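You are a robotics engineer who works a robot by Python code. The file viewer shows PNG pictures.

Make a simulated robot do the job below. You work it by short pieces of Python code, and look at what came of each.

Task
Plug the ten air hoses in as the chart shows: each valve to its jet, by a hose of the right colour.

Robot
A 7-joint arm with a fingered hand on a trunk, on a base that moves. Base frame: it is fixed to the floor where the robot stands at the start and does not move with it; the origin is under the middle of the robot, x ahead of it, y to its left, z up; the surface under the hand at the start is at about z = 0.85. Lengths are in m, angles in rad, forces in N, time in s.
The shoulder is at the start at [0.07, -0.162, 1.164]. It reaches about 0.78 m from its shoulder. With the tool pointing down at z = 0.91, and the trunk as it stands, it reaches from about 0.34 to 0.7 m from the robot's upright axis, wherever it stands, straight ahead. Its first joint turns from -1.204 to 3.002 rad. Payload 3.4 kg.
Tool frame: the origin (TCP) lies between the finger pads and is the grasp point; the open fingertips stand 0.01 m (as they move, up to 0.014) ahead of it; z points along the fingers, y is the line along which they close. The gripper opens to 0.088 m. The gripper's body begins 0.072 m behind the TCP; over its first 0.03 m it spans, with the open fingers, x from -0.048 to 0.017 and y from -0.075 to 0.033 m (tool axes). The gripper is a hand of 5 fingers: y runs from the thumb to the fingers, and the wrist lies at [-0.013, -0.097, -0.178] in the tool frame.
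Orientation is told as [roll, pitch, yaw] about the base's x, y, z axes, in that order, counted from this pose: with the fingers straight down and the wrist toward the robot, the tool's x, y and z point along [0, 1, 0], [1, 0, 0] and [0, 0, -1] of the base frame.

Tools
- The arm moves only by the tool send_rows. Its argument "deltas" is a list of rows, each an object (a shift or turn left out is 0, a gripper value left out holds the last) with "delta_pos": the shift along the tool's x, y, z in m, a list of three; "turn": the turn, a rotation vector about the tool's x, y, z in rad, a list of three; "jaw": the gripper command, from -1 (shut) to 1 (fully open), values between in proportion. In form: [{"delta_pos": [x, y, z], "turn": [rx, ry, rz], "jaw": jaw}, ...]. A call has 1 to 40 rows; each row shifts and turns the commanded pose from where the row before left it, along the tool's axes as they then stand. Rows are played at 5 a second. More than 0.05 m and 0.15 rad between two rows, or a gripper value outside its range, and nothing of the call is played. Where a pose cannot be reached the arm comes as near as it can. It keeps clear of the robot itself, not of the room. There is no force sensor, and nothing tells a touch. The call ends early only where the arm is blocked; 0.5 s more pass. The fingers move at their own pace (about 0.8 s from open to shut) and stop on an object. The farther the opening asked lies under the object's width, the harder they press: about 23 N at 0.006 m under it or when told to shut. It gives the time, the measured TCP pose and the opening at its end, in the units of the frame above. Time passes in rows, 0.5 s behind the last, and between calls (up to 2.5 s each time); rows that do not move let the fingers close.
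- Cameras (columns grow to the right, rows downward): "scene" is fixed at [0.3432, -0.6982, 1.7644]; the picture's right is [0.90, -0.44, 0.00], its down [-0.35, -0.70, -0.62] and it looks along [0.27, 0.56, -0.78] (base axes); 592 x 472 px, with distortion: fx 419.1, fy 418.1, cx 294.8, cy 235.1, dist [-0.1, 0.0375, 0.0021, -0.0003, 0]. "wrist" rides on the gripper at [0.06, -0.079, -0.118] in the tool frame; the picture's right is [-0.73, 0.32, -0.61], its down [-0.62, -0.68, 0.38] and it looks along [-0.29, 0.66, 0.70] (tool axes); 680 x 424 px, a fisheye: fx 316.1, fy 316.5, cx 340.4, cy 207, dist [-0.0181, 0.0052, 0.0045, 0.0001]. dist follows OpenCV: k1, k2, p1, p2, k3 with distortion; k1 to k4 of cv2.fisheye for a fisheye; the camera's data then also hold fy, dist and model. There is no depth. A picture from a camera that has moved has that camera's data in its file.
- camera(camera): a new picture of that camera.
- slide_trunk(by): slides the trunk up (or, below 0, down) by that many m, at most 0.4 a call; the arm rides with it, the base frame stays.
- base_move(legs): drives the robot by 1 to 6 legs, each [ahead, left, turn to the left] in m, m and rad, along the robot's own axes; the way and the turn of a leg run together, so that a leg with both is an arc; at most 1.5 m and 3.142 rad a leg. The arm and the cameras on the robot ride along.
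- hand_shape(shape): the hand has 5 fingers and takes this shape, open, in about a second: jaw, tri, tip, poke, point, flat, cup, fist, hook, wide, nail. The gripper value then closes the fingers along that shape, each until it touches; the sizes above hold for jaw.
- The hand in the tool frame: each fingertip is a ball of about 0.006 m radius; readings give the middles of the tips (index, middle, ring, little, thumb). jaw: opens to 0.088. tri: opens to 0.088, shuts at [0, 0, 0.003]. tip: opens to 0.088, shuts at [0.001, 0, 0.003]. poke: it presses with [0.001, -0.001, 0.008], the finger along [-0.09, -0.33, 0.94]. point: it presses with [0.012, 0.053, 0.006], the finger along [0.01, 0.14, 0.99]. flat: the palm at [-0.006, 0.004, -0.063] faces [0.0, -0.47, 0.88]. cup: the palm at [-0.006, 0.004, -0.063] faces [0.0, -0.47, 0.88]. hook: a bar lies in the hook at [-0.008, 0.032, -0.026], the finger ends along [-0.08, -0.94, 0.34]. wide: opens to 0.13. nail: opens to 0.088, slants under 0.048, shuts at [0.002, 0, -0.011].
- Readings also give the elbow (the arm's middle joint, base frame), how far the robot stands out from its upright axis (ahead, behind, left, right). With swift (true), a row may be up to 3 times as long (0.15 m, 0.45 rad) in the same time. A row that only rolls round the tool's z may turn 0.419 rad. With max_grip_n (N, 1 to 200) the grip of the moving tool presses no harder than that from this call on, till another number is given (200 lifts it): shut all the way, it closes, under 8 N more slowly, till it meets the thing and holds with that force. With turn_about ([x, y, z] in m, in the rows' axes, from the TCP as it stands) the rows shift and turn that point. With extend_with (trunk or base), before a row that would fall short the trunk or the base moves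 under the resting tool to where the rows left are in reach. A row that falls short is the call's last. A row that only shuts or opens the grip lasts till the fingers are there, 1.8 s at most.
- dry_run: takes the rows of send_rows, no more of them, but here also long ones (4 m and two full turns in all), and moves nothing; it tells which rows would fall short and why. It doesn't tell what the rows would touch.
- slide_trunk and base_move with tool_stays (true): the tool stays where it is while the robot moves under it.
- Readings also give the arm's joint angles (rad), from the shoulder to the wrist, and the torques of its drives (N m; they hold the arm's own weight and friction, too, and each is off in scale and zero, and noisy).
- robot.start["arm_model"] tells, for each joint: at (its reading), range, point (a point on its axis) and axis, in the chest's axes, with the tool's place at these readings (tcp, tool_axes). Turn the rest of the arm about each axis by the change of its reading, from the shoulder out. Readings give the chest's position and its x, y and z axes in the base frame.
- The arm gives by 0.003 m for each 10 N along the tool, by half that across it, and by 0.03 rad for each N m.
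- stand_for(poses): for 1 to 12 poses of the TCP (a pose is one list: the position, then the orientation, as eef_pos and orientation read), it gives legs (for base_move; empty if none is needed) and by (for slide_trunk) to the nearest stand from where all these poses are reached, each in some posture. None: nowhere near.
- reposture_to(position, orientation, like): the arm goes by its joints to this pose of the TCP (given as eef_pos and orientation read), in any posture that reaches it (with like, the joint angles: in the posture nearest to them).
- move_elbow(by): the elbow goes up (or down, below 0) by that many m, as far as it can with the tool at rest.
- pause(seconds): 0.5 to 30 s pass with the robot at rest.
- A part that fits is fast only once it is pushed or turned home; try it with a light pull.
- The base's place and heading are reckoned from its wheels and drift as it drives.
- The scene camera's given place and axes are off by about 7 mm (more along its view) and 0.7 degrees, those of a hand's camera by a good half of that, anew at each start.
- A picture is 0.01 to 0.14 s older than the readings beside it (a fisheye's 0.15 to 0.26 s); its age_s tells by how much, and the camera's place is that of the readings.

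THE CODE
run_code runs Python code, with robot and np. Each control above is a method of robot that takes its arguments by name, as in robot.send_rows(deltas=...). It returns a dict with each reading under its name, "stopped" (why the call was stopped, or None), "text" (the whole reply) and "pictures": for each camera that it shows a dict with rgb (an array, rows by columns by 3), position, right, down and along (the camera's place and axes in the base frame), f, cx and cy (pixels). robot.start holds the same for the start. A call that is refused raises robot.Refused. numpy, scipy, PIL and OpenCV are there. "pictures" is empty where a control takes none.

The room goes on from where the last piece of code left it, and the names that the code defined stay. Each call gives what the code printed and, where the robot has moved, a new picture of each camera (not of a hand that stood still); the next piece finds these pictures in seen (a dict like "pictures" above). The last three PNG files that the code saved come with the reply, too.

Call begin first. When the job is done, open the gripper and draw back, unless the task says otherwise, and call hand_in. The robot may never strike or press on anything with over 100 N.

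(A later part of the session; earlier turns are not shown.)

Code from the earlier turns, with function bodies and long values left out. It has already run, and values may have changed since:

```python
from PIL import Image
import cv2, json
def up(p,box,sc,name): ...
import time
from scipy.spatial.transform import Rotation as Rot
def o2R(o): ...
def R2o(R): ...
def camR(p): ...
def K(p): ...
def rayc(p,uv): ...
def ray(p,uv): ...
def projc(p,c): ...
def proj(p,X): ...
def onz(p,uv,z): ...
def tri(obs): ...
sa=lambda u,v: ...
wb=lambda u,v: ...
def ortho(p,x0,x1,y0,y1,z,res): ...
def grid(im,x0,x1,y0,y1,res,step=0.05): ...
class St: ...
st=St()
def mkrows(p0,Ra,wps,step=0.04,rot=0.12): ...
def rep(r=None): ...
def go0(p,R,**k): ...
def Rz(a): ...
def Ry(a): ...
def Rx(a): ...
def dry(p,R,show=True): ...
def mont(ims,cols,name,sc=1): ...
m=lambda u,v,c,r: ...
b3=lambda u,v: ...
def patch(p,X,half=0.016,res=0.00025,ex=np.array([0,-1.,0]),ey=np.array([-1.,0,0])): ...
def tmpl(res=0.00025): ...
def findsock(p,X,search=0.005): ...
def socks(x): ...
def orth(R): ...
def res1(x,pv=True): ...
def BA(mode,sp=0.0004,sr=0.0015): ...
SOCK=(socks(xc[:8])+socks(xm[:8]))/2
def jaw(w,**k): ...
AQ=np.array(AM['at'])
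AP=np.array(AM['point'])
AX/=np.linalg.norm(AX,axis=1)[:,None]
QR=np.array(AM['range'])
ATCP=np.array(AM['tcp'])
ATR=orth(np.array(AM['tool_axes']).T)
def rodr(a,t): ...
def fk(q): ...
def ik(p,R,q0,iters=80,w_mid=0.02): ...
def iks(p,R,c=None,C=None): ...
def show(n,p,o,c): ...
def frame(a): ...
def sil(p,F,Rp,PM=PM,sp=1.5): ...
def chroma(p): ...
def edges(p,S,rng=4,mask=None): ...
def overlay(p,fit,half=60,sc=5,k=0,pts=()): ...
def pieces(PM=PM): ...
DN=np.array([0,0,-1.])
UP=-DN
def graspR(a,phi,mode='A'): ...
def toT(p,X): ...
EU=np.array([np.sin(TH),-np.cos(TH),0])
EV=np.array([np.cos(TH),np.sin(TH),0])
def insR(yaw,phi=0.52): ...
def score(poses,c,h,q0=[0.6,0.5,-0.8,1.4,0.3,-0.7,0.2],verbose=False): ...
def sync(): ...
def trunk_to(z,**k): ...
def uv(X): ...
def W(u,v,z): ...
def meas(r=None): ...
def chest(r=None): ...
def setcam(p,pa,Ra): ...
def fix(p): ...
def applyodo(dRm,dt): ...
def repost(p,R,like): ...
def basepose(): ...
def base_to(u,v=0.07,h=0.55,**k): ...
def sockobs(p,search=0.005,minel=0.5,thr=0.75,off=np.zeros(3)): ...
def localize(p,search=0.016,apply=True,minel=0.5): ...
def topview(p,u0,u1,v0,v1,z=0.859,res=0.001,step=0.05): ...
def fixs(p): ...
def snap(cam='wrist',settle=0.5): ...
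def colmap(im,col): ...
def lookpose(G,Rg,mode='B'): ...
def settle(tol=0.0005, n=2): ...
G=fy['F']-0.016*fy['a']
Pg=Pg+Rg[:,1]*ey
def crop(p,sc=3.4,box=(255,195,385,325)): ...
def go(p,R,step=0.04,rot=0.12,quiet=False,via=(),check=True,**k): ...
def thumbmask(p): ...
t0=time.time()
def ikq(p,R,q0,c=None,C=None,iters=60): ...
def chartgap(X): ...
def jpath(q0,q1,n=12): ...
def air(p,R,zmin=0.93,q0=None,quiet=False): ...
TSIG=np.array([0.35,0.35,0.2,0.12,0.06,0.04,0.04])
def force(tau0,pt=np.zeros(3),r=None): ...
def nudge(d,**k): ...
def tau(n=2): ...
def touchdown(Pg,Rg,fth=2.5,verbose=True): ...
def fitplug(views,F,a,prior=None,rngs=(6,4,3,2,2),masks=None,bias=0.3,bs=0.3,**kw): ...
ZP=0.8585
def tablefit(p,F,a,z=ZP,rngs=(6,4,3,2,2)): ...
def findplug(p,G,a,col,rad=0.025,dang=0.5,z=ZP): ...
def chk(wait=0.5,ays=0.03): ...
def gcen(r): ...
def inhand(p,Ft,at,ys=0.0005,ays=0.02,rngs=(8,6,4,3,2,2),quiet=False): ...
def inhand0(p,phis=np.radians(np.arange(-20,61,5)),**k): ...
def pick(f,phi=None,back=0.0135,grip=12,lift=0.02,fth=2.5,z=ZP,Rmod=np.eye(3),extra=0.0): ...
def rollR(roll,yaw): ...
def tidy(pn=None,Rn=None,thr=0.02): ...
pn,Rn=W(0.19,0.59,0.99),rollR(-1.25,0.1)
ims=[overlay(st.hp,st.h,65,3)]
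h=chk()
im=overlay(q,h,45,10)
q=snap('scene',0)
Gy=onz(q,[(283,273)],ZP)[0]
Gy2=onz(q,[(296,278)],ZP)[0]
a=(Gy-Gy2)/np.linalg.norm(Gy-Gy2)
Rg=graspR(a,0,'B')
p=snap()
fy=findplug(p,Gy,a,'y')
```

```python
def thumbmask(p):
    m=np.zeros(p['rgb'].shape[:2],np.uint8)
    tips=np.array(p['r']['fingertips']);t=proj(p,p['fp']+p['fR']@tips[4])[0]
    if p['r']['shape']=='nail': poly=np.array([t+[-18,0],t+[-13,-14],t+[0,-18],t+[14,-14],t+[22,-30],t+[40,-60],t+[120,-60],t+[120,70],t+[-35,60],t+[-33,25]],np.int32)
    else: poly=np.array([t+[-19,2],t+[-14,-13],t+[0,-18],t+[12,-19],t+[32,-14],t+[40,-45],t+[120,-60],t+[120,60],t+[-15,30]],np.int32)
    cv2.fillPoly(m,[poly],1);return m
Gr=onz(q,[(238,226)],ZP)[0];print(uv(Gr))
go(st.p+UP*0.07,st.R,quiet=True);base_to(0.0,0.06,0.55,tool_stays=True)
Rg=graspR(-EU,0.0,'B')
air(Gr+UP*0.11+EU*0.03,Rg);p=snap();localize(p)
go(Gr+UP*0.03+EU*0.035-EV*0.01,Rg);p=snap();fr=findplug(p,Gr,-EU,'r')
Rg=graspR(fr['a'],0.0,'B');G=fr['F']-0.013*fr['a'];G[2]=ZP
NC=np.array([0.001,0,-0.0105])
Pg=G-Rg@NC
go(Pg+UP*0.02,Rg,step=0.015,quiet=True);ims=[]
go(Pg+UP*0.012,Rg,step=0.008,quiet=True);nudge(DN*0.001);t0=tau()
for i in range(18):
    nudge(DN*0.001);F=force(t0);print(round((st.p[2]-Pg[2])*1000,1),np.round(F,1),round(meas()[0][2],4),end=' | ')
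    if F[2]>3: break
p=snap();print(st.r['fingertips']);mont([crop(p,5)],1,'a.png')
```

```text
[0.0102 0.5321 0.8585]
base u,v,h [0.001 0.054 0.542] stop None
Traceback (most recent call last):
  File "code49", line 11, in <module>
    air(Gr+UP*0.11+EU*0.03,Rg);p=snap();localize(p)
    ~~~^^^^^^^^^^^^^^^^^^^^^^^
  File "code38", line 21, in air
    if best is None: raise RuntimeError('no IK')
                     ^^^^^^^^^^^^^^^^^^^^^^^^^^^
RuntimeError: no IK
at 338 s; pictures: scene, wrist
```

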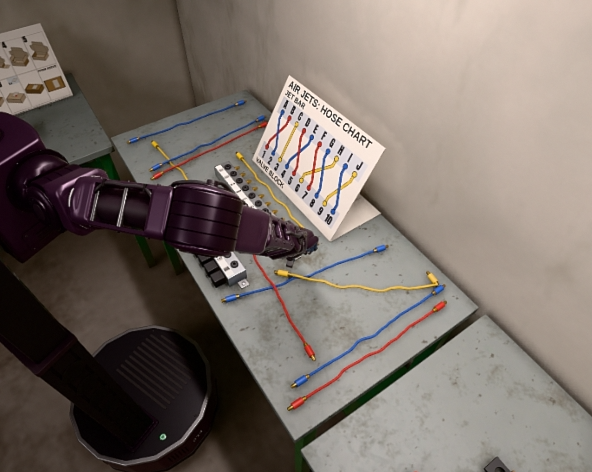

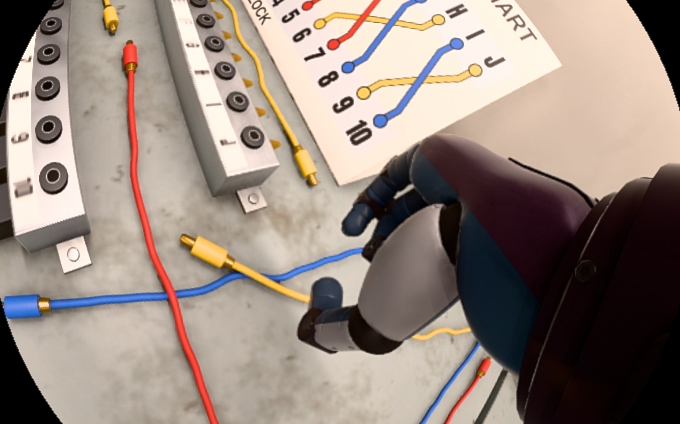

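```python
KX=[np.array([[0,-a[2],a[1]],[a[2],0,-a[0]],[-a[1],a[0],0]]) for a in AX];KX2=[k@k for k in KX]
def bfk(Q):
    N=len(Q);R=np.tile(np.eye(3),(N,1,1));t=np.zeros((N,3));P=np.zeros((N,7,3));A=np.zeros((N,7,3))
    for i in range(7):
        P[:,i]=R@AP[i]+t;A[:,i]=R@AX[i];d=Q[:,i]-AQ[i]
        Ri=np.eye(3)+np.sin(d)[:,None,None]*KX[i]+(1-np.cos(d))[:,None,None]*KX2[i]
        t=t+(R@(AP[i]-Ri@AP[i])[...,None])[...,0];R=R@Ri
    return R@ATCP+t,R@ATR,P,A
QM=QR.mean(1);QH=(QR[:,1]-QR[:,0])/2
QLO=QR[:,0].copy();QHI=QR[:,1].copy()
def bik(p,R,Q,iters=45,gain=0.3):
    Q=Q.copy()
    for it in range(iters+1):
        t,Rt,P,A=bfk(Q);e=np.c_[p-t,0.3*Rot.from_matrix(R@Rt.transpose(0,2,1)).as_rotvec()]
        if it==iters: break
        J=np.concatenate([np.cross(A,t[:,None]-P),0.3*A],2).transpose(0,2,1)
        Ji=J.transpose(0,2,1)@np.linalg.inv(J@J.transpose(0,2,1)+1e-4*np.eye(6))
        g=-((Q-QM)/QH)**5*(gain if it<iters-10 else 0)
        dq=(Ji@(e-(J@g[...,None])[...,0])[...,None])[...,0]+g
        dq*=np.minimum(1,0.4/(np.abs(dq).max(1)+1e-9))[:,None];Q=np.clip(Q+dq,QLO,QHI)
    return Q,np.linalg.norm(e,axis=1),np.minimum(Q-QLO,QHI-Q).min(1),P
QSEED=np.array([0.6,0.8,-0.9,1.5,0.8,-0.7,0.0])
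def plan(poses,us=None,vs=(-0.14,-0.07,0.0,0.06),hs=(0.15,0.55,0.95),zs=(1.15,1.25,1.35,1.44),top=3,seed=QSEED,stay=0.15):
    uc=np.mean([p@EU for p,R in poses]);us=np.clip(uc+np.arange(-0.4,0.21,0.1),-0.32,0.6) if us is None else us
    Cn=np.array([(u,v,h,z) for u in np.unique(us) for v in vs for h in hs for z in zs]);N=len(Cn)
    c=Cn[:,:1]*EU+Cn[:,1:2]*EV+Cn[:,3:4]*UP;C=Rot.from_euler('z',Cn[:,2:3]).as_matrix();Ct=C.transpose(0,2,1)
    Q=np.tile(seed,(N,1));sc=np.full(N,9.);Qs=[]
    for p,R in poses:
        Q,e,mg,P=bik((Ct@(p-c)[...,None])[...,0],Ct@R,Q);Qs.append(Q)
        E=c+(C@P[:,3,:,None])[...,0]
        sc=np.minimum(sc,np.where(e<0.002,np.minimum(np.minimum(mg,-Q[:,5]+0.15),np.where(E@EV>0.25,(E[:,2]-1.02)*5,9)),-e-0.5))
    b,th=basepose();cost=-np.minimum(sc,0.5)+stay*(np.hypot(Cn[:,0]-b@EU,Cn[:,1]-b@EV)+0.3*abs(Cn[:,2]-th)+0.3*abs(Cn[:,3]-st.r['chest position'][2]))
    o=np.argsort(cost)[:max(top,1)]
    for i in o[:top]: print('stand',Cn[i],'m',round(sc[i],2),[np.round(q[i],1).tolist() for q in (Qs[0],Qs[-1])])
    return Cn[o[0]],[q[o[0]] for q in Qs]
t0=time.time()
Rg=graspR(-EU,0.0,'B')
stand,qs=plan([(Gr+UP*0.12,Rg),(Gr,Rg),(Gr,graspR(-EU,0.5,'B')),(Gr+UP*0.1,insR(0,0.5))],top=6);print(time.time()-t0)
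```

```text
stand [-0.32  0.06  0.15  1.35] m 0.39 [[0.4, 1.2, -0.7, 1.8, 0.7, -0.8, 0.7], [0.0, 0.1, -0.0, 1.7, -0.9, -1.0, -0.1]]
stand [-0.1898 -0.07    0.55    1.35  ] m 0.34 [[0.3, 1.2, -0.6, 1.6, 0.6, -0.9, 1.0], [0.3, 0.0, 0.3, 1.3, -1.1, -1.1, -0.0]]
stand [-0.2898  0.06    0.15    1.35  ] m 0.37 [[0.4, 1.1, -0.8, 1.8, 0.6, -0.9, 0.8], [0.0, 0.0, -0.0, 1.7, -1.0, -1.0, -0.1]]
stand [-0.32  0.    0.15  1.35] m 0.37 [[0.6, 1.0, -0.8, 1.5, 0.8, -0.8, 0.5], [0.2, 0.1, -0.1, 1.4, -0.9, -1.0, -0.0]]
stand [-0.2898  0.      0.15    1.35  ] m 0.36 [[0.6, 1.0, -0.9, 1.6, 0.7, -0.9, 0.6], [0.2, 0.1, -0.1, 1.4, -1.0, -1.1, -0.0]]
stand [-0.0898 -0.07    0.55    1.35  ] m 0.24 [[0.6, 1.0, -0.9, 1.7, 0.5, -1.1, 1.1], [0.4, -0.1, 0.2, 1.2, -1.3, -1.2, 0.1]]
0.5786452293395996
at 338 s; pictures: none, as the robot has not moved
```

```python
def stand_at(sd,safe=1.08):
    # raise the hand first, then move trunk and base with the arm riding along
    if st.p[2]+min(0,sd[3]-st.r['chest position'][2])<safe:
        go(st.p+UP*(safe-st.p[2]-min(0,sd[3]-st.r['chest position'][2])),st.R,quiet=True)
    trunk_to(sd[3]);base_to(*sd[:3])
go(W(0.2,0.5,1.05),st.R);stand_at([-0.19,-0.05,0.55,1.35])
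air(Gr+UP*0.11+EU*0.03,Rg);p=snap();localize(p)
go(Gr+UP*0.03+EU*0.035-EV*0.01,Rg);p=snap();fr=findplug(p,Gr,-EU,'r')
Rg=graspR(fr['a'],0.0,'B');G=fr['F']-0.013*fr['a'];G[2]=ZP
NC=np.array([0.001,0,-0.0105])
Pg=G-Rg@NC
go(Pg+UP*0.02,Rg,step=0.015,quiet=True);ims=[]
go(Pg+UP*0.012,Rg,step=0.008,quiet=True);nudge(DN*0.001);t0=tau()
for i in range(18):
    nudge(DN*0.001);F=force(t0);print(round((st.p[2]-Pg[2])*1000,1),np.round(F[2],1),round(meas()[0][2],4),end=' | ')
    if F[2]>3: break
p=snap();print(st.r['fingertips']);mont([crop(p,4,(255,195,395,355))],1,'a.png')
```

```text
t 339.4 uvz [0.2014 0.4983 1.0505] err [-1.5 -1.6  0.5] w 0.0265 q [ 0.39  2.02 -0.96  2.33  0.91 -0.35  0.85]
base u,v,h [-0.183 -0.046  0.555] stop None
air t 345.3 uvz [0.0395 0.5312 0.9673] err [-1.   0.5 -1.2] w 0.0265 q [ 0.44  1.35 -0.97  1.69  0.59 -0.7   1.2 ]
localize n 7 shift mm [-2.5468  5.1487] rot 0.002 rms mm 0.17
t 347.2 uvz [0.0462 0.5216 0.888 ] err [-0.3 -1.1 -0.5] w 0.0265 q [ 0.33  1.19 -0.98  1.46  0.42 -0.56  1.27]
plug uv [-0.0028  0.5334  0.8585] dir [-0.9974  0.0724  0.004 ] n 120 rms 0.17 bias 0.08 score 1616
10.0 0.4 0.8612 | 9.0 1.0 0.8615 | 8.0 1.8 0.861 | 7.0 4.1 0.8603 | [[0.0008, 0.0194, -0.0105], [-0.0076, -0.0031, -0.0401], [-0.0206, -0.0052, -0.046], [-0.0298, -0.0061, -0.0511], [0.0024, -0.02, -0.0109]]
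at 353 s; pictures: scene, wrist, a.png
```

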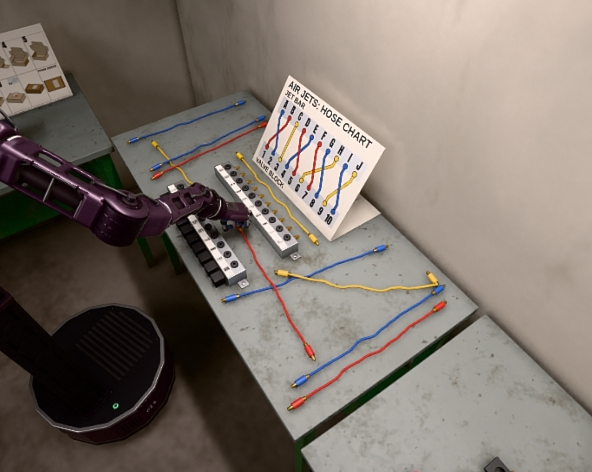

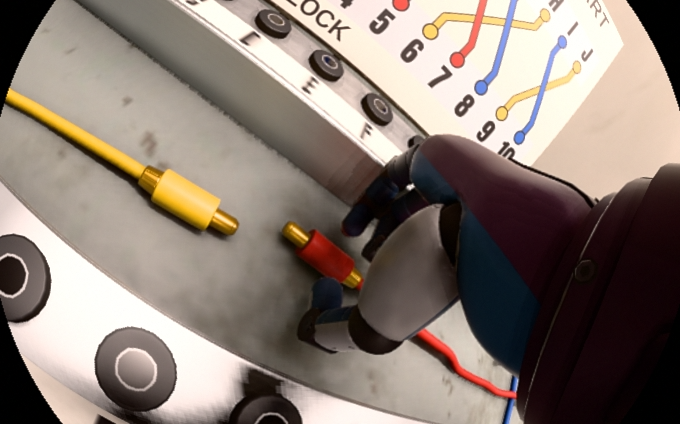

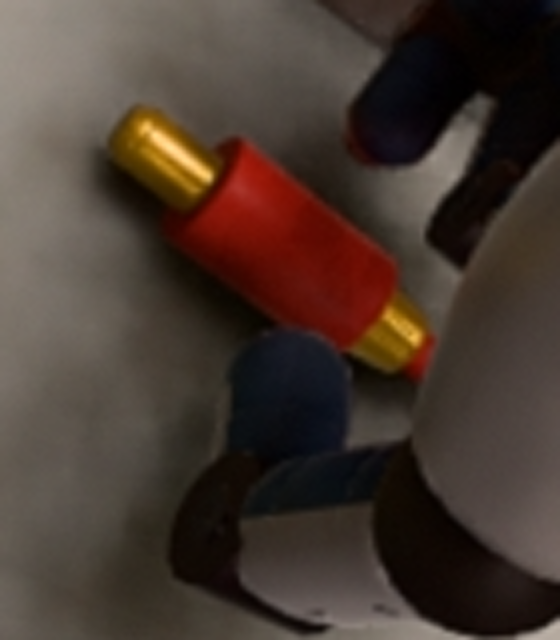

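```python
print(force(t0))
go(st.p+UP*0.035,st.R,step=0.012,quiet=True)
Gy=onz(p,[(187,200)],ZP)[0];print(uv(Gy))
go(Gy+UP*0.035+EU*0.03-EV*0.005,Rg);p=snap();fy=findplug(p,Gy,EU,'y')
Rg=graspR(-fy['a'],0.0,'B');G=fy['F']-0.013*fy['a'];G[2]=ZP
Pg=G-Rg@NC
go(Pg+UP*0.03,Rg,step=0.015,quiet=True)
go(Pg+UP*0.016,Rg,step=0.008,quiet=True);nudge(DN*0.001);t0=tau()
for i in range(20):
    nudge(DN*0.001);F=force(t0);print(round((st.p[2]-Pg[2])*1000,1),np.round(F,1),round(meas()[0][2],4),end=' | ')
    if F[2]>3: break
p=snap();print(st.r['fingertips']);mont([crop(p,4,(255,195,395,355))],1,'a.png')
```

```text
[-2.3506 -1.5133  3.7395]
[-0.0582  0.5156  0.8585]
t 355.4 uvz [-0.0282  0.5102  0.8945] err [-0.4 -0.   1. ] w 0.0268 q [ 0.38  1.08 -0.96  1.61  0.31 -0.86  1.4 ]
plug uv [-0.0456  0.5169  0.8583] dir [ 0.9936  0.1125 -0.0112] n 118 rms 0.16 bias -0.01 score 1473
14.0 [-0.7 -0.4  0.8] 0.8621 | 13.0 [-1.7 -0.8  2.3] 0.8602 | 12.0 [ 0.6  0.2 -0.8] 0.8602 | 11.0 [ 1.2  0.6 -2.2] 0.8586 | 10.0 [-1.1 -0.5  1.4] 0.8583 | 9.0 [ 0.4  0.1 -0.3] 0.8574 | 8.0 [ 0.3 -0.  -1. ] 0.8558 | 7.0 [-0.4 -0.1  0.7] 0.8549 | 6.0 [-0.7  0.   1. ] 0.8539 | 5.0 [ 0.2 -0.2 -0.6] 0.8538 | 4.0 [-0.9 -0.6  1.5] 0.8526 | 3.0 [-1.1 -0.5  1.4] 0.85 | 2.0 [-1.3 -0.7  2.2] 0.8515 | 1.0 [-1.7 -0.8  2.4] 0.8491 | 0.0 [-1.6 -0.7  1.8] 0.8474 | -1.0 [-1.3 -0.7  2.4] 0.8471 | -2.0 [ 2.5  0.7 -1.4] 0.8473 | -3.0 [-0.3 -0.6  4.2] 0.8468 | [[0.0015, 0.0189, -0.0114], [-0.0076, -0.0031, -0.0401], [-0.0206, -0.0052, -0.046], [-0.0298, -0.0061, -0.0511], [0.0019, -0.0198, -0.0116]]
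at 370 s; pictures: scene, wrist, a.png
```

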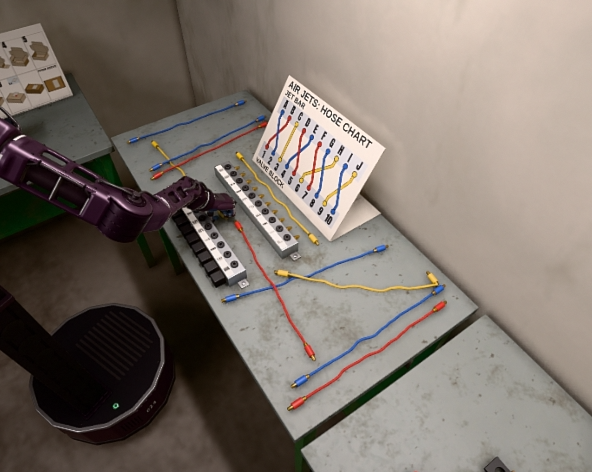

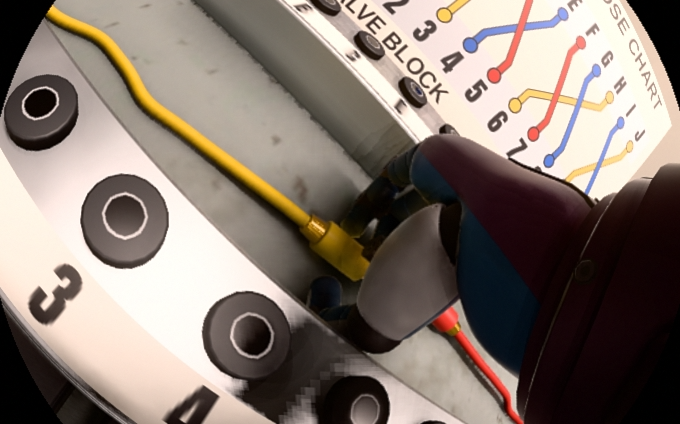

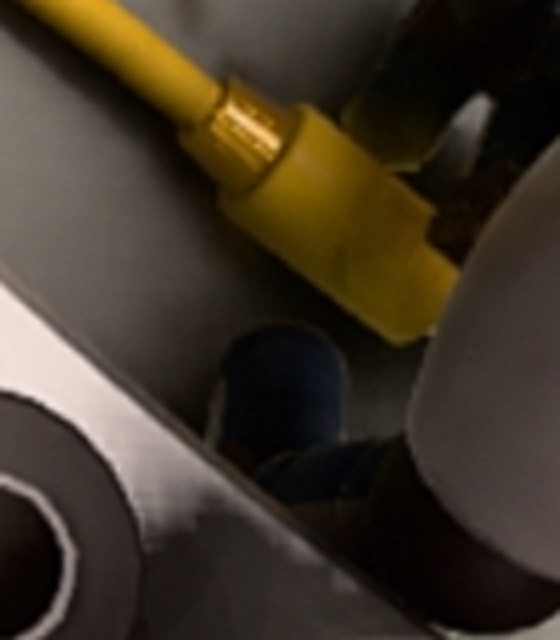

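```python
nudge(UP*0.0007)
jaw(0.0,max_grip_n=5);seq=[snap(settle=1)];print(st.r['grip_width'],np.array(st.r['fingertips'])[[0,1,4]].ravel())
go(st.p+UP*0.04,st.R,step=0.008,quiet=True)
for w in (0.5,10):
    seq.append(snap(settle=w));print(st.r['grip_width'],np.array(st.r['fingertips'])[[0,1,4]].ravel())
mont([crop(p,3.4,(255,195,395,355)) for p in seq],3,'a.png')
```

```text
0.0095 [ 0.0034  0.0083 -0.0094 -0.0069 -0.0021 -0.0476  0.0022 -0.0139 -0.0109]
0.0098 [ 0.0022  0.0098 -0.0091 -0.0069 -0.0021 -0.0476  0.0022 -0.0139 -0.0109]
0.01 [ 0.0031  0.009  -0.0112 -0.0069 -0.0021 -0.0476  0.0022 -0.0139 -0.0109]
at 386 s; pictures: scene, wrist, a.png
```

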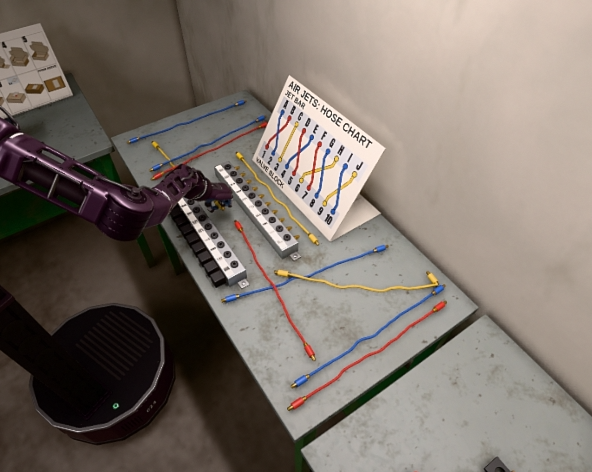

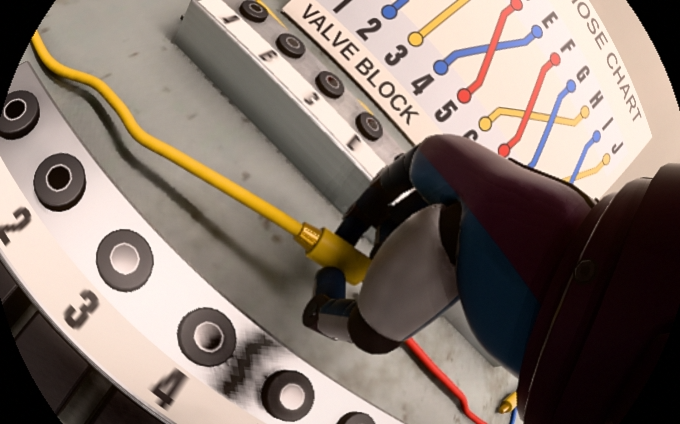

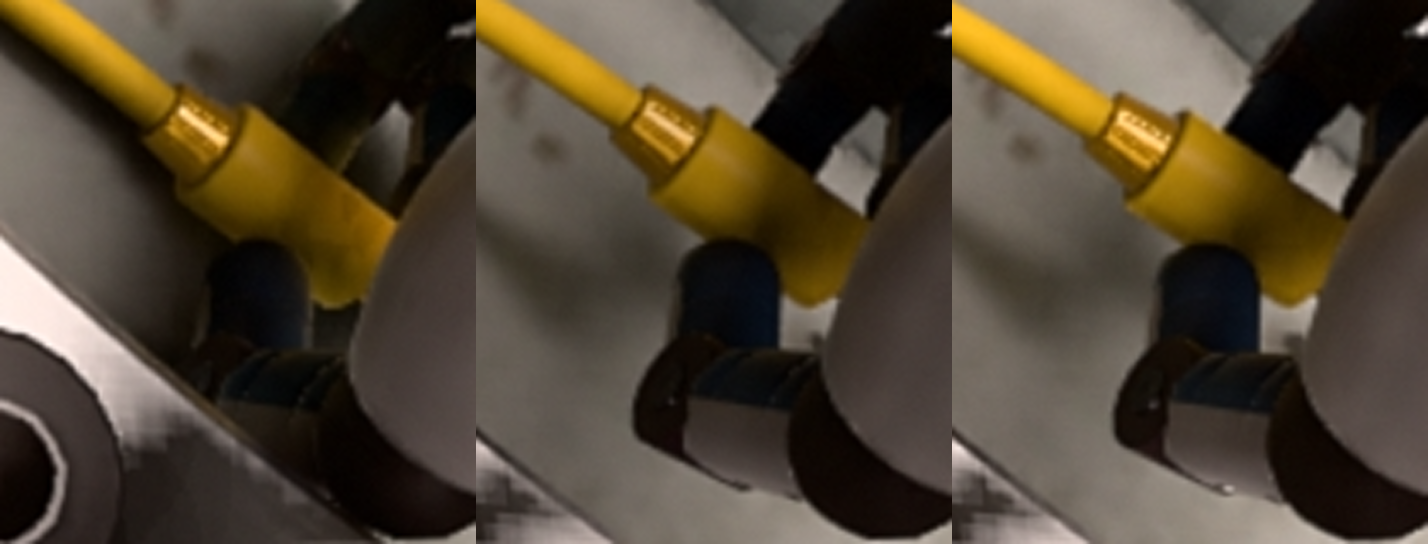

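```python
R_=st.R.copy();P_=st.p.copy();seq=[]
for Rn,dz in ((Rz(0.6)@R_,0.02),(R_,0.02),(R_@Ry(0.6),0.03),(R_,0.02)):
    go(P_+UP*dz,Rn,step=0.01,rot=0.06,quiet=True);seq.append(snap(settle=1));print(st.r['grip_width'],np.array(st.r['fingertips'])[[0,4]].ravel())
mont([crop(p,2.2,(195,155,395,355)) for p in seq],4,'a.png')
```

```text
0.0089 [ 0.0029  0.0095 -0.0104  0.0029 -0.0142 -0.0103]
0.0092 [ 0.0034  0.009  -0.01    0.0008 -0.0142 -0.0105]
0.0093 [ 0.0028  0.0083 -0.0105  0.0026 -0.014  -0.0117]
0.0091 [ 0.0028  0.0083 -0.0105  0.002  -0.0138 -0.0117]
at 402 s; pictures: scene, wrist, a.png
```

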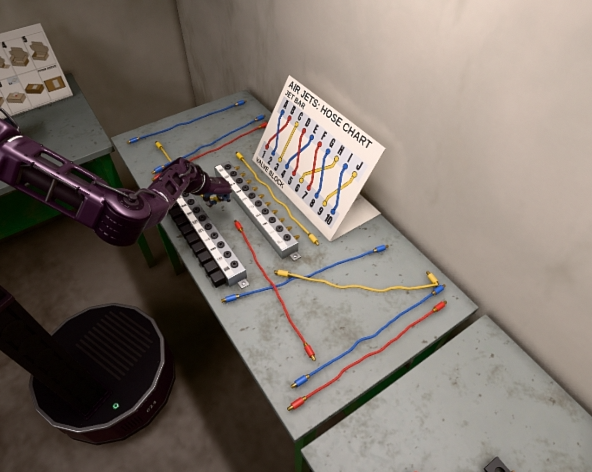

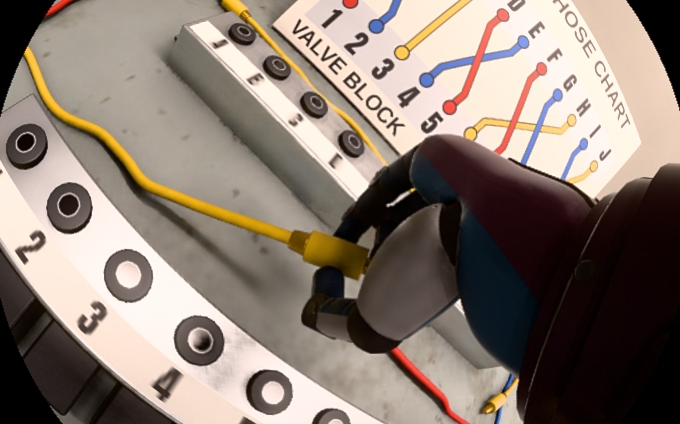

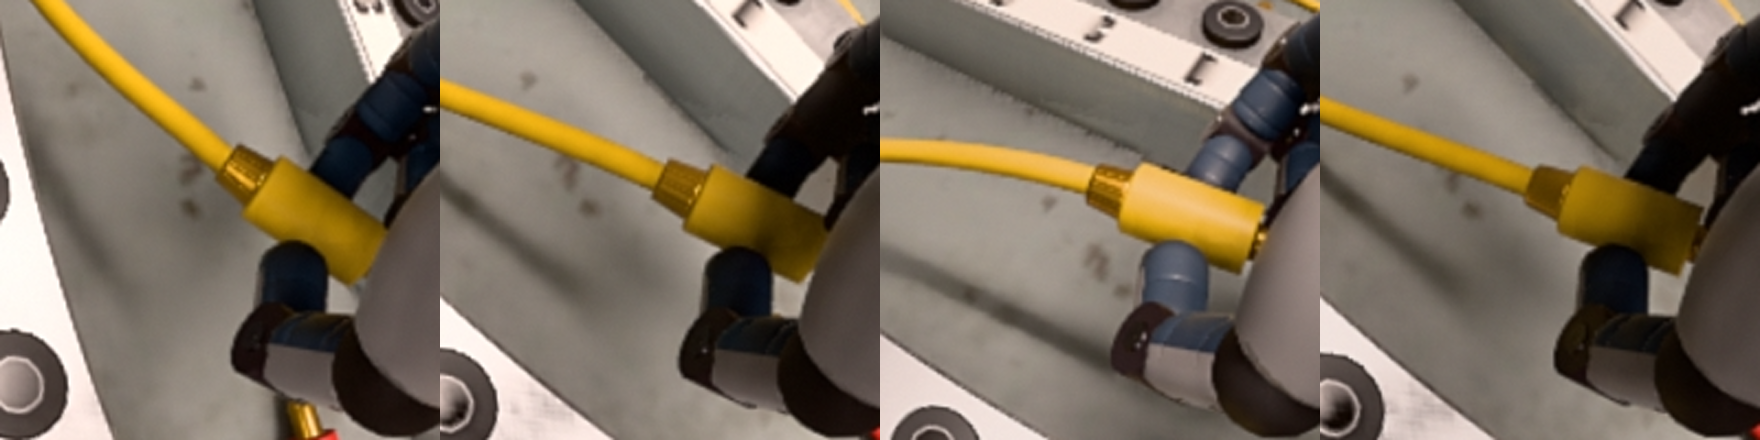

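```python
go(Pg+UP*0.003,R_@Ry(-0.15),step=0.008,rot=0.05,quiet=True);jaw(0.026)
go(st.p+UP*0.10,R_,step=0.015,quiet=True)
st.r=robot.hand_shape(shape='tip');jaw(0.028)
PHI=0.6
q=snap('scene',0);Gy=onz(q,[(283,273)],ZP)[0];ay=-0.717*EU-0.697*EV
Rg=graspR(ay,PHI,'B');SJ=SOCK[19]
poses=[(Gy,Rg),(Gy+UP*0.1,Rg),(SJ+UP*0.09+EU*0.03,rollR(-0.2,0.4)),(SJ+UP*0.07,insR(0.15,PHI)),(SJ+UP*0.015,insR(0.15,PHI)),(SJ+UP*0.015,insR(0.15,0.4))]
stand,qs=plan(poses,top=5)
for q_ in qs: print(np.round(q_,2))
```

```text
stand [0.173 0.    0.95  1.35 ] m 0.28 [[-0.1, 0.8, 0.2, 0.8, 1.9, -1.1, -0.9], [0.5, -0.1, 0.5, 0.9, -1.6, -1.1, 0.4]]
stand [0.073 0.06  0.55  1.35 ] m 0.18 [[0.2, 0.8, -0.3, 0.9, 1.9, -1.1, -1.0], [0.2, -0.1, 0.0, 1.2, -1.4, -1.2, 0.3]]
stand [0.173 0.06  0.95  1.35 ] m 0.18 [[-0.4, 0.7, 0.3, 1.2, 1.8, -1.0, -0.8], [0.3, -0.2, 0.4, 1.2, -1.6, -1.2, 0.3]]
stand [0.173 0.06  0.95  1.44 ] m 0.17 [[0.1, 0.6, 0.3, 0.4, 1.8, -1.1, -1.3], [0.6, 0.0, 0.3, 0.2, -1.6, -1.2, 1.0]]
stand [0.073 0.06  0.15  1.35 ] m 0.1 [[0.7, 0.4, -0.7, 0.4, 1.8, -1.2, -1.1], [0.5, -0.3, -0.6, 0.6, -1.3, -1.2, 0.5]]
[-0.06  0.77  0.15  0.82  1.87 -1.06 -0.91]
[-0.37  0.91  0.36  1.31  1.85 -1.02 -0.53]
[ 0.06  1.26 -0.45  1.81  0.48 -1.03  1.01]
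[ 0.41 -0.11  0.51  1.36 -1.28 -1.14  0.03]
[ 0.41 -0.07  0.51  1.12 -1.35 -1.07  0.26]
[ 0.47 -0.06  0.51  0.89 -1.62 -1.12  0.41]
at 411 s; pictures: scene, wrist
```

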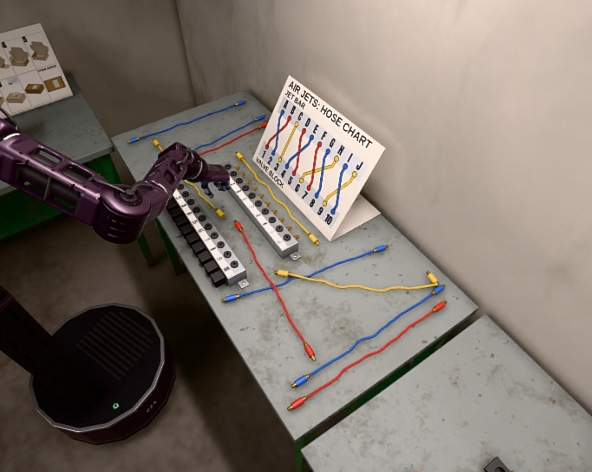

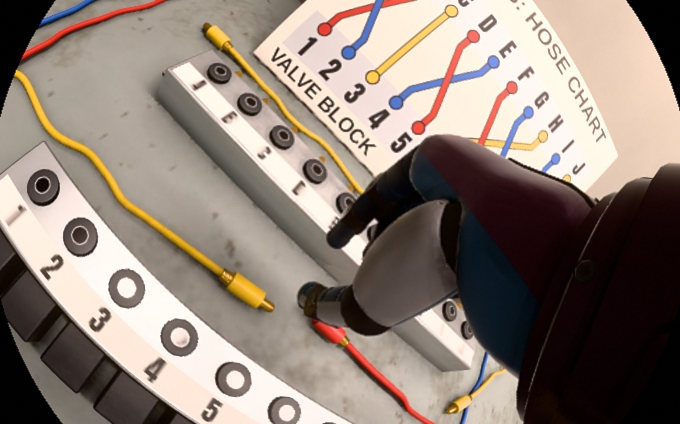

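```python
RNG=np.random.default_rng(0)
def subdiv(p0,Ra,wps,step,rot):
    out=[]
    for p1,Rb in wps:
        p1=np.array(p1,float);rv=Rot.from_matrix(Ra.T@Rb).as_rotvec()
        n=int(max(1,np.ceil(np.linalg.norm(p1-p0)/step),np.ceil(np.linalg.norm(rv)/rot)))
        out+=[(p0+(p1-p0)*(i+1)/n,Ra@Rot.from_rotvec(rv*(i+1)/n).as_matrix()) for i in range(n)];p0,Ra=p1,Rb
    return out
def armcost(P,c,C):
    # keep elbow and forearm over the things on the table
    X=c+P@C.T;E,Wr=X[:,3],X[:,5];pen=np.zeros(len(P))
    for t in (0,0.33,0.66):
        Y=E+(Wr-E)*t;pen+=np.where(Y@EV>0.30,np.maximum(0,1.03-0.04*t-Y[:,2]),0)*60+np.maximum(0,0.07-chartgap(Y))*60
    return pen
def jplan(wps,step=0.12,rot=0.35,after=(),N=160):
    c,C=chest();S=subdiv(st.p,st.R,wps,step,rot);n=len(S);S=S+list(after);qc=np.array(st.r['joint angles'])
    lo=np.array([-0.8,-0.3,-1.9,0.5,-2.4,-1.3,-2.0]);hi=np.array([1.8,2.0,1.2,2.3,2.6,-0.2,2.0])
    Qp=qc[None];cost=np.zeros(1);back=[];Qs=[]
    for k,(p,R) in enumerate(S):
        seeds=np.vstack([RNG.uniform(lo,hi,(N,7)),Qp[np.argsort(cost)[:30]],Qp[RNG.integers(len(Qp),size=60)]+RNG.normal(0,0.25,(60,7))])
        Q,e,mg,P=bik(np.tile(C.T@(p-c),(len(seeds),1)),np.tile(C.T@R,(len(seeds),1,1)),seeds,25,0.0)
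        ok=(e<0.001)&(mg>0.03)
        if not ok.any(): raise RuntimeError('no IK at waypoint %d/%d %s'%(k,n,uv(p)))
        Q,mg,P=Q[ok],mg[ok],P[ok];last=k>=n-1
        node=(6 if last else 1.5)*np.maximum(0,0.35-mg)**2*8+armcost(P,c,C)+np.maximum(0,Q[:,5]+0.3)*(3 if last else 0.7)
        D=((Q[:,None]-Qp[None])**2).sum(2)*(4 if k>=n else 1)+cost[None];b=D.argmin(1);cost=D.min(1)+node;back.append(b);Qs.append(Q);Qp=Q
    i=cost.argmin();path=[]
    for Q,b in zip(Qs[::-1],back[::-1]): path.append(Q[i]);i=b[i]
    return S[:n],path[::-1][:n],cost.min()
def travel(wps,step=0.12,rot=0.35,after=(),dev=0.035,quiet=False):
    S,path,cst=jplan(wps,step,rot,after);qc=np.array(st.r['joint angles']);c,C=chest();pp=st.p
    for (p,R),q in zip(S,path):
        X=c+bfk(qc+(q-qc)*np.linspace(0,1,9)[:,None])[0]@C.T;L=pp+(p-pp)*np.linspace(0,1,9)[:,None]
        if np.linalg.norm(X-L,axis=1).max()>dev or jpath(qc,q)[1]<0.008: raise RuntimeError('path bends %.3f, chart gap %.3f dq %s'%(np.linalg.norm(X-L,axis=1).max(),jpath(qc,q)[1],np.round(q-qc,1)))
        qc,pp=q,p
    for (p,R),q in zip(S,path):
        st.r=robot.reposture_to(position=[float(a) for a in st.oR.T@(p-st.ot)],orientation=[float(a) for a in R2o(st.oR.T@R)],like=[float(a) for a in q]);st.p=p.copy();st.R=R
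        if st.r['stopped'] or np.linalg.norm(meas()[0]-p)>0.012: rep();sync();raise RuntimeError('travel stopped '+str(st.r['stopped']))
    if not quiet: print('travel n',len(S),'t',st.r['time_s'],'uvz',uv(meas()[0]),'w',st.r['grip_width'],'q',np.round(st.r['joint angles'],2),'dq',np.round(np.abs(np.array(st.r['joint angles'])-path[-1]).max(),2))
go(W(0.0,0.46,1.08),st.R,quiet=True)
stand_at([0.10,0.03,0.8,1.34])
travel([(Gy+UP*0.13+EU*0.03,rollR(0.3,0.4))],dev=0.06);p=snap();localize(p)
travel([(lookpose(Gy,Rg)+UP*0.02,Rg)],after=[(Gy,Rg)]);go(lookpose(Gy,Rg),Rg);p=snap()
fy=findplug(p,Gy,ay,'y');mont([overlay(p,fy,80,3)],1,'a.png')
```

```text
base u,v,h [0.095 0.02  0.796] stop None
travel n 2 t 419.6 uvz [0.2463 0.5527 0.9878] w 0.03 q [ 0.76  1.76 -1.63  1.85  0.49 -0.02  1.46] dq 0.1
localize n 15 shift mm [ 1.2862 -4.9045] rot -0.0049 rms mm 0.16
travel n 2 t 422.7 uvz [0.2466 0.5635 0.9131] w 0.03 q [ 0.53  1.34 -1.48  1.02  0.07  0.87  1.75] dq 0.02
t 424.0 uvz [0.2459 0.5654 0.8945] err [0.2 1.  1. ] w 0.03 q [ 0.51  1.27 -1.48  0.92  0.09  0.9   1.73]
plug uv [0.2066 0.543  0.8584] dir [-0.7261 -0.6876 -0.0084] n 103 rms 0.26 bias 0.34 score 1468
at 425 s; pictures: scene, wrist, a.png
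```

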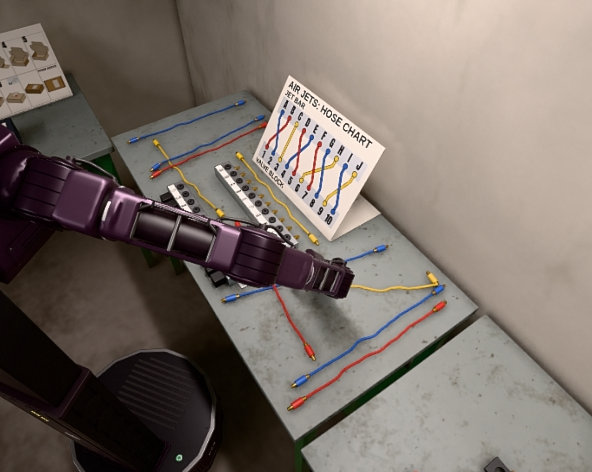

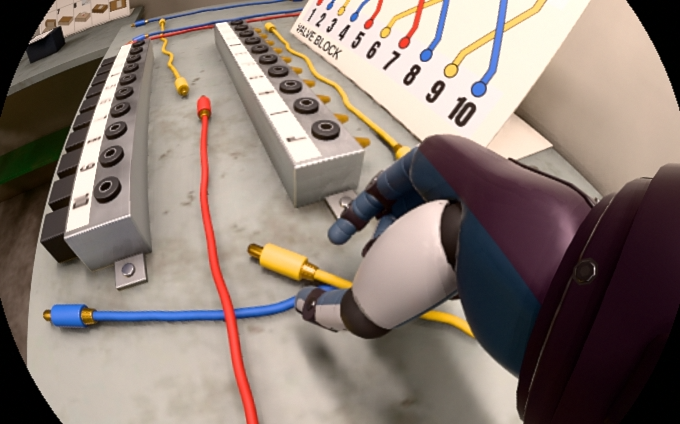

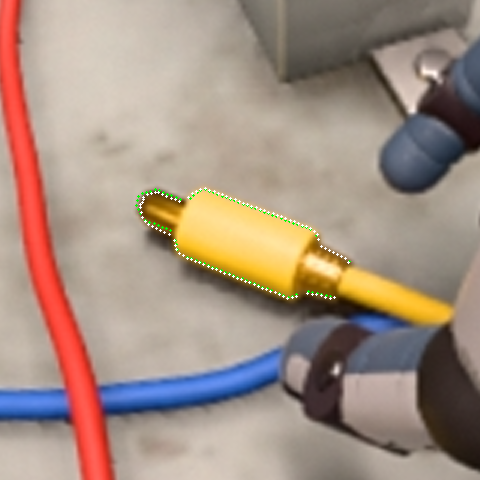

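```python
def force(tau0,pt=np.zeros(3),r=None,lat=1.0):
    r=r or st.r;c,C=chest(r);t,R,P,A=fk(r['joint angles']);J=np.cross(A,t+R@pt-P)@C.T
    d=np.array(r['joint torques'])-tau0
    return np.linalg.lstsq(np.vstack([-J/TSIG[:,None],np.diag([1/lat,1/lat,0.05])]),np.r_[d/TSIG,0,0,0],rcond=None)[0]
def jplan(wps,step=0.12,rot=0.35,after=(),N=200):
    c,C=chest();S=subdiv(st.p,st.R,wps,step,rot);n=len(S);S=S+list(after);qc=np.array(st.r['joint angles'])
    lo=np.array([-0.8,-0.3,-1.9,0.5,-2.4,-1.3,-2.0]);hi=np.array([1.8,2.0,1.2,2.3,2.6,1.2,2.4])
    Qp=qc[None];cost=np.zeros(1);back=[];Qs=[]
    for k,(p,R) in enumerate(S):
        seeds=np.vstack([RNG.uniform(lo,hi,(N,7)),Qp[np.argsort(cost)[:30]],Qp[np.argsort(cost)[RNG.integers(min(60,len(Qp)),size=80)]]+RNG.normal(0,0.3,(80,7))])
        Q,e,mg,P=bik(np.tile(C.T@(p-c),(len(seeds),1)),np.tile(C.T@R,(len(seeds),1,1)),seeds,25,0.0)
        ok=(e<0.001)&(mg>0.03)
        if not ok.any(): raise RuntimeError('no IK at waypoint %d/%d %s'%(k,n,uv(p)))
        Q,mg,P=Q[ok],mg[ok],P[ok];last=k>=n-1
        node=(6 if last else 1.5)*np.maximum(0,0.35-mg)**2*8+armcost(P,c,C)+(np.maximum(0,0.35-abs(Q[:,5]))*3 if last else 0)+0.5*np.maximum(0,abs(Q[:,6])-2.0)+0.5*np.maximum(0,abs(Q[:,4])-2.0)
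        D=((Q[:,None]-Qp[None])**2).sum(2)*(4 if k>=n else 1)+cost[None];b=D.argmin(1);cost=D.min(1)+node;back.append(b);Qs.append(Q);Qp=Q
    i=cost.argmin();path=[]
    for Q,b in zip(Qs[::-1],back[::-1]): path.append(Q[i]);i=b[i]
    return S[:n],path[::-1][:n],cost.min()
PHI=0.52
wps=[(SJ+UP*0.085+EU*0.045-EV*0.03,rollR(0.1,0.45)),(SJ+UP*0.075+EU*0.01,insR(0.15,PHI))]
S_,path,cst=jplan([(Gy+UP*0.03,graspR(fy['a'],PHI,'B'))]+wps,after=[(SJ+UP*0.015,insR(0.15,PHI))]);print(cst);print(np.round(path,2))
jaw(0.022);h=pick(fy,back=0.0145,fth=3.5,lift=0.03)
```

```text
13.847806299193676
[[ 0.45  1.33 -1.39  1.19  0.04  0.62  1.72]
 [ 0.7   1.51 -1.55  1.61 -0.48  0.13  2.29]
 [ 0.19  1.58 -0.88  1.9   0.59 -0.43  1.23]
 [-0.2   1.04 -0.02  1.97  0.48 -1.18  0.67]
 [ 0.22 -0.06  0.59  1.95 -0.37 -1.37 -0.52]
 [ 0.24 -0.13  0.48  1.81 -0.8  -1.19 -0.39]
 [ 0.26 -0.13  0.37  1.58 -1.22 -1.14 -0.12]]
touch [(-0.2, 0.1), (-1.0, 0.7), (-1.8, 3.0), (-2.6, 4.5)] z 0.8599
w closed 0.008 0.0105 [ 0.001   0.0091  0.0033 -0.0074 -0.0025 -0.0483  0.0009 -0.0133  0.002 ]
[ 0.0013  0.01    0.0029 -0.0062 -0.0013 -0.0493 -0.0003 -0.0129  0.0022]
inhand tip [21.1 -1.8 19.5] ay -0.012 phi 35.3 back 14.3 off [-1.1 -0.1  1.6] n 81 rms 0.45 w 0.0102
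at 437 s; pictures: scene, wrist, a.png
```

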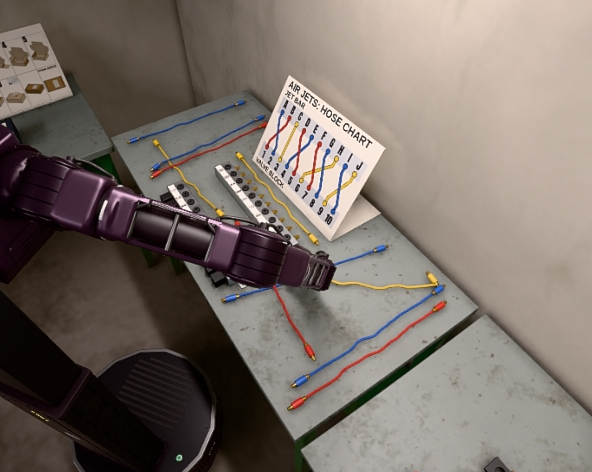

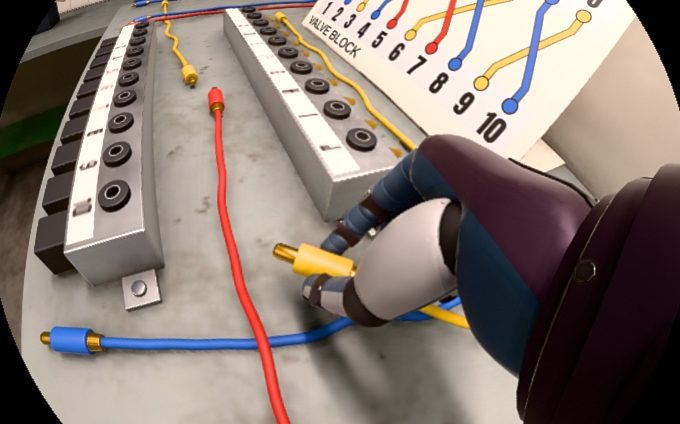

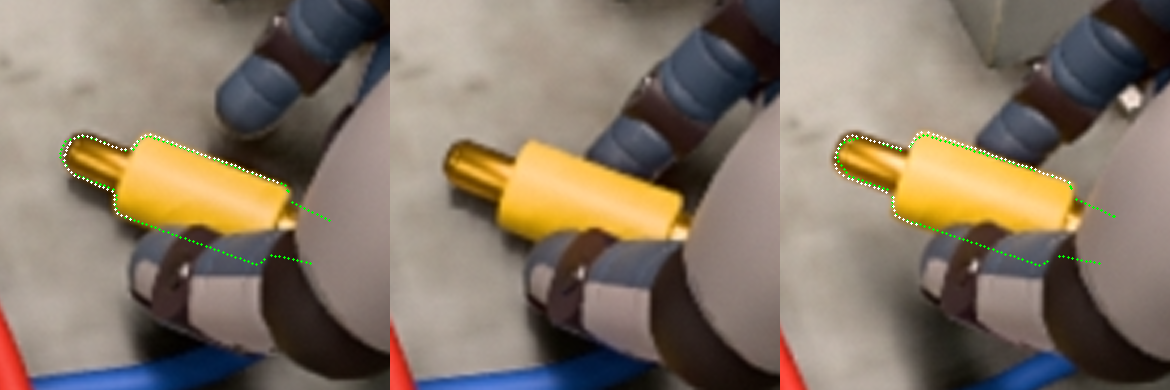

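```python
go(st.p+UP*0.06,st.R,step=0.012,quiet=True)
travel(wps,rot=0.2,after=[(SJ+UP*0.015,insR(0.15,PHI))])
h=chk();p=st.hp;print('axis',uv(h['a']),'tip-sock',uv(h['tip']-SJ)*1000)
q=snap('scene',0)
mont([overlay(p,h,110,3,pts=SOCK[16:20]),overlay(q,h,55,6,pts=SOCK[16:20])],2,'a.png')
```

```text
Traceback (most recent call last):
  File "code58", line 3, in <module>
    travel(wps,rot=0.2,after=[(SJ+UP*0.015,insR(0.15,PHI))])
    ~~~~~~^^^^^^^^^^^^^^^^^^^^^^^^^^^^^^^^^^^^^^^^^^^^^^^^^^
  File "code56", line 35, in travel
    if np.linalg.norm(X-L,axis=1).max()>dev or jpath(qc,q)[1]<0.008: raise RuntimeError('path bends %.3f, chart gap %.3f dq %s'%(np.linalg.norm(X-L,axis=1).max(),jpath(qc,q)[1],np.round(q-qc,1)))
                                                                     ^^^^^^^^^^^^^^^^^^^^^^^^^^^^^^^^^^^^^^^^^^^^^^^^^^^^^^^^^^^^^^^^^^^^^^^^^^^^^^^^^^^^^^^^^^^^^^^^^^^^^^^^^^^^^^^^^^^^^^^^^^^^^^
RuntimeError: path bends 0.042, chart gap 0.127 dq [ 0.3 -0.8  0.5 -0.  -0.7 -0.  -0.9]
at 439 s; pictures: scene, wrist
```

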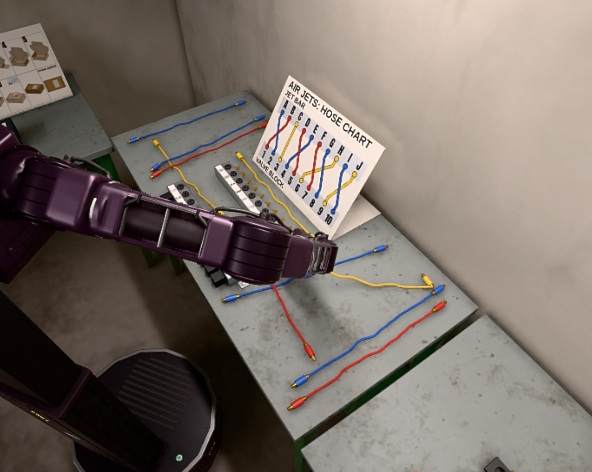

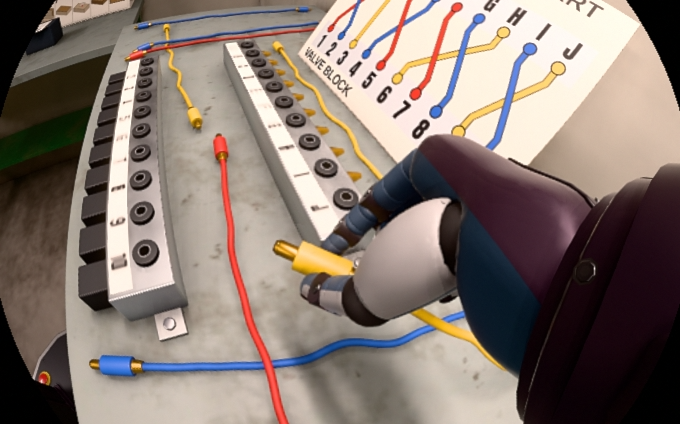

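```python
def travel(wps,step=0.12,rot=0.35,after=(),dev=0.012,quiet=False):
    S,path,cst=jplan(wps,step,rot,after);c,C=chest()
    def split(a,b,depth=0):
        (pa,Ra,qa),(pb,Rb,qb)=a,b;ts=np.linspace(0,1,7)[:,None]
        X=c+bfk(qa+(qb-qa)*ts)[0]@C.T;d=np.linalg.norm(X-(pa+(pb-pa)*ts),axis=1).max()
        if d<=dev: return [b]
        if depth>=3: raise RuntimeError('path bends %.3f dq %s'%(d,np.round(qb-qa,1)))
        pm=(pa+pb)/2;Rm=Ra@Rot.from_rotvec(Rot.from_matrix(Ra.T@Rb).as_rotvec()/2).as_matrix()
        Q,e,mg,P=bik((C.T@(pm-c))[None],(C.T@Rm)[None],((qa+qb)/2)[None],20,0.0)
        if e[0]>0.002 or mg[0]<0.02:
            t,Rt,_,_=bfk(((qa+qb)/2)[None]);Rm=C@Rt[0]
            Q,e,mg,P=bik((C.T@(pm-c))[None],Rt,((qa+qb)/2)[None],20,0.0);t,Rt,_,_=bfk(np.clip(Q,QLO+0.04,QHI-0.04));pm,Rm=c+C@t[0],C@Rt[0]
        m_=(pm,Rm,Q[0]);return split(a,m_,depth+1)+split(m_,b,depth+1)
    prev=(st.p,st.R,np.array(st.r['joint angles']));L=[]
    for (p,R),q in zip(S,path): L+=split(prev,(p,R,q));prev=(p,R,q)
    qc=np.array(st.r['joint angles'])
    for p,R,q in L:
        if jpath(qc,q,5)[1]<0.008: raise RuntimeError('near chart/wall %s'%uv(p))
        qc=q
    for p,R,q in L:
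        st.r=robot.reposture_to(position=[float(a) for a in st.oR.T@(p-st.ot)],orientation=[float(a) for a in R2o(st.oR.T@R)],like=[float(a) for a in q]);st.p=p.copy();st.R=R
        if st.r['stopped'] or np.linalg.norm(meas()[0]-p)>0.012: rep();sync();raise RuntimeError('travel stopped '+str(st.r['stopped']))
    if not quiet: print('travel n',len(L),'t',st.r['time_s'],'uvz',uv(meas()[0]),'w',st.r['grip_width'],'q',np.round(st.r['joint angles'],2),'dq',np.round(np.abs(np.array(st.r['joint angles'])-path[-1]).max(),2))
travel(wps,rot=0.3,after=[(SJ+UP*0.015,insR(0.15,PHI))])
h=chk();p=st.hp;print('axis',uv(h['a']),'tip-sock',uv(h['tip']-SJ)*1000)
q=snap('scene',0)
mont([overlay(p,h,110,3,pts=SOCK[16:20]),overlay(q,dict(h,E=None),55,6,pts=SOCK[16:20])],2,'a.png')
```

```text
Traceback (most recent call last):
  File "code59", line 25, in <module>
    travel(wps,rot=0.3,after=[(SJ+UP*0.015,insR(0.15,PHI))])
    ~~~~~~^^^^^^^^^^^^^^^^^^^^^^^^^^^^^^^^^^^^^^^^^^^^^^^^^^
  File "code59", line 22, in travel
    st.r=robot.reposture_to(position=[float(a) for a in st.oR.T@(p-st.ot)],orientation=[float(a) for a in R2o(st.oR.T@R)],like=[float(a) for a in q]);st.p=p.copy();st.R=R
         ~~~~~~~~~~~~~~~~~~^^^^^^^^^^^^^^^^^^^^^^^^^^^^^^^^^^^^^^^^^^^^^^^^^^^^^^^^^^^^^^^^^^^^^^^^^^^^^^^^^^^^^^^^^^^^^^^^^^^^^^^^^^^^^^^^^^^^^^^^^^
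Refused: it found no way there; nothing moved
at 443 s; pictures: scene, wrist
```

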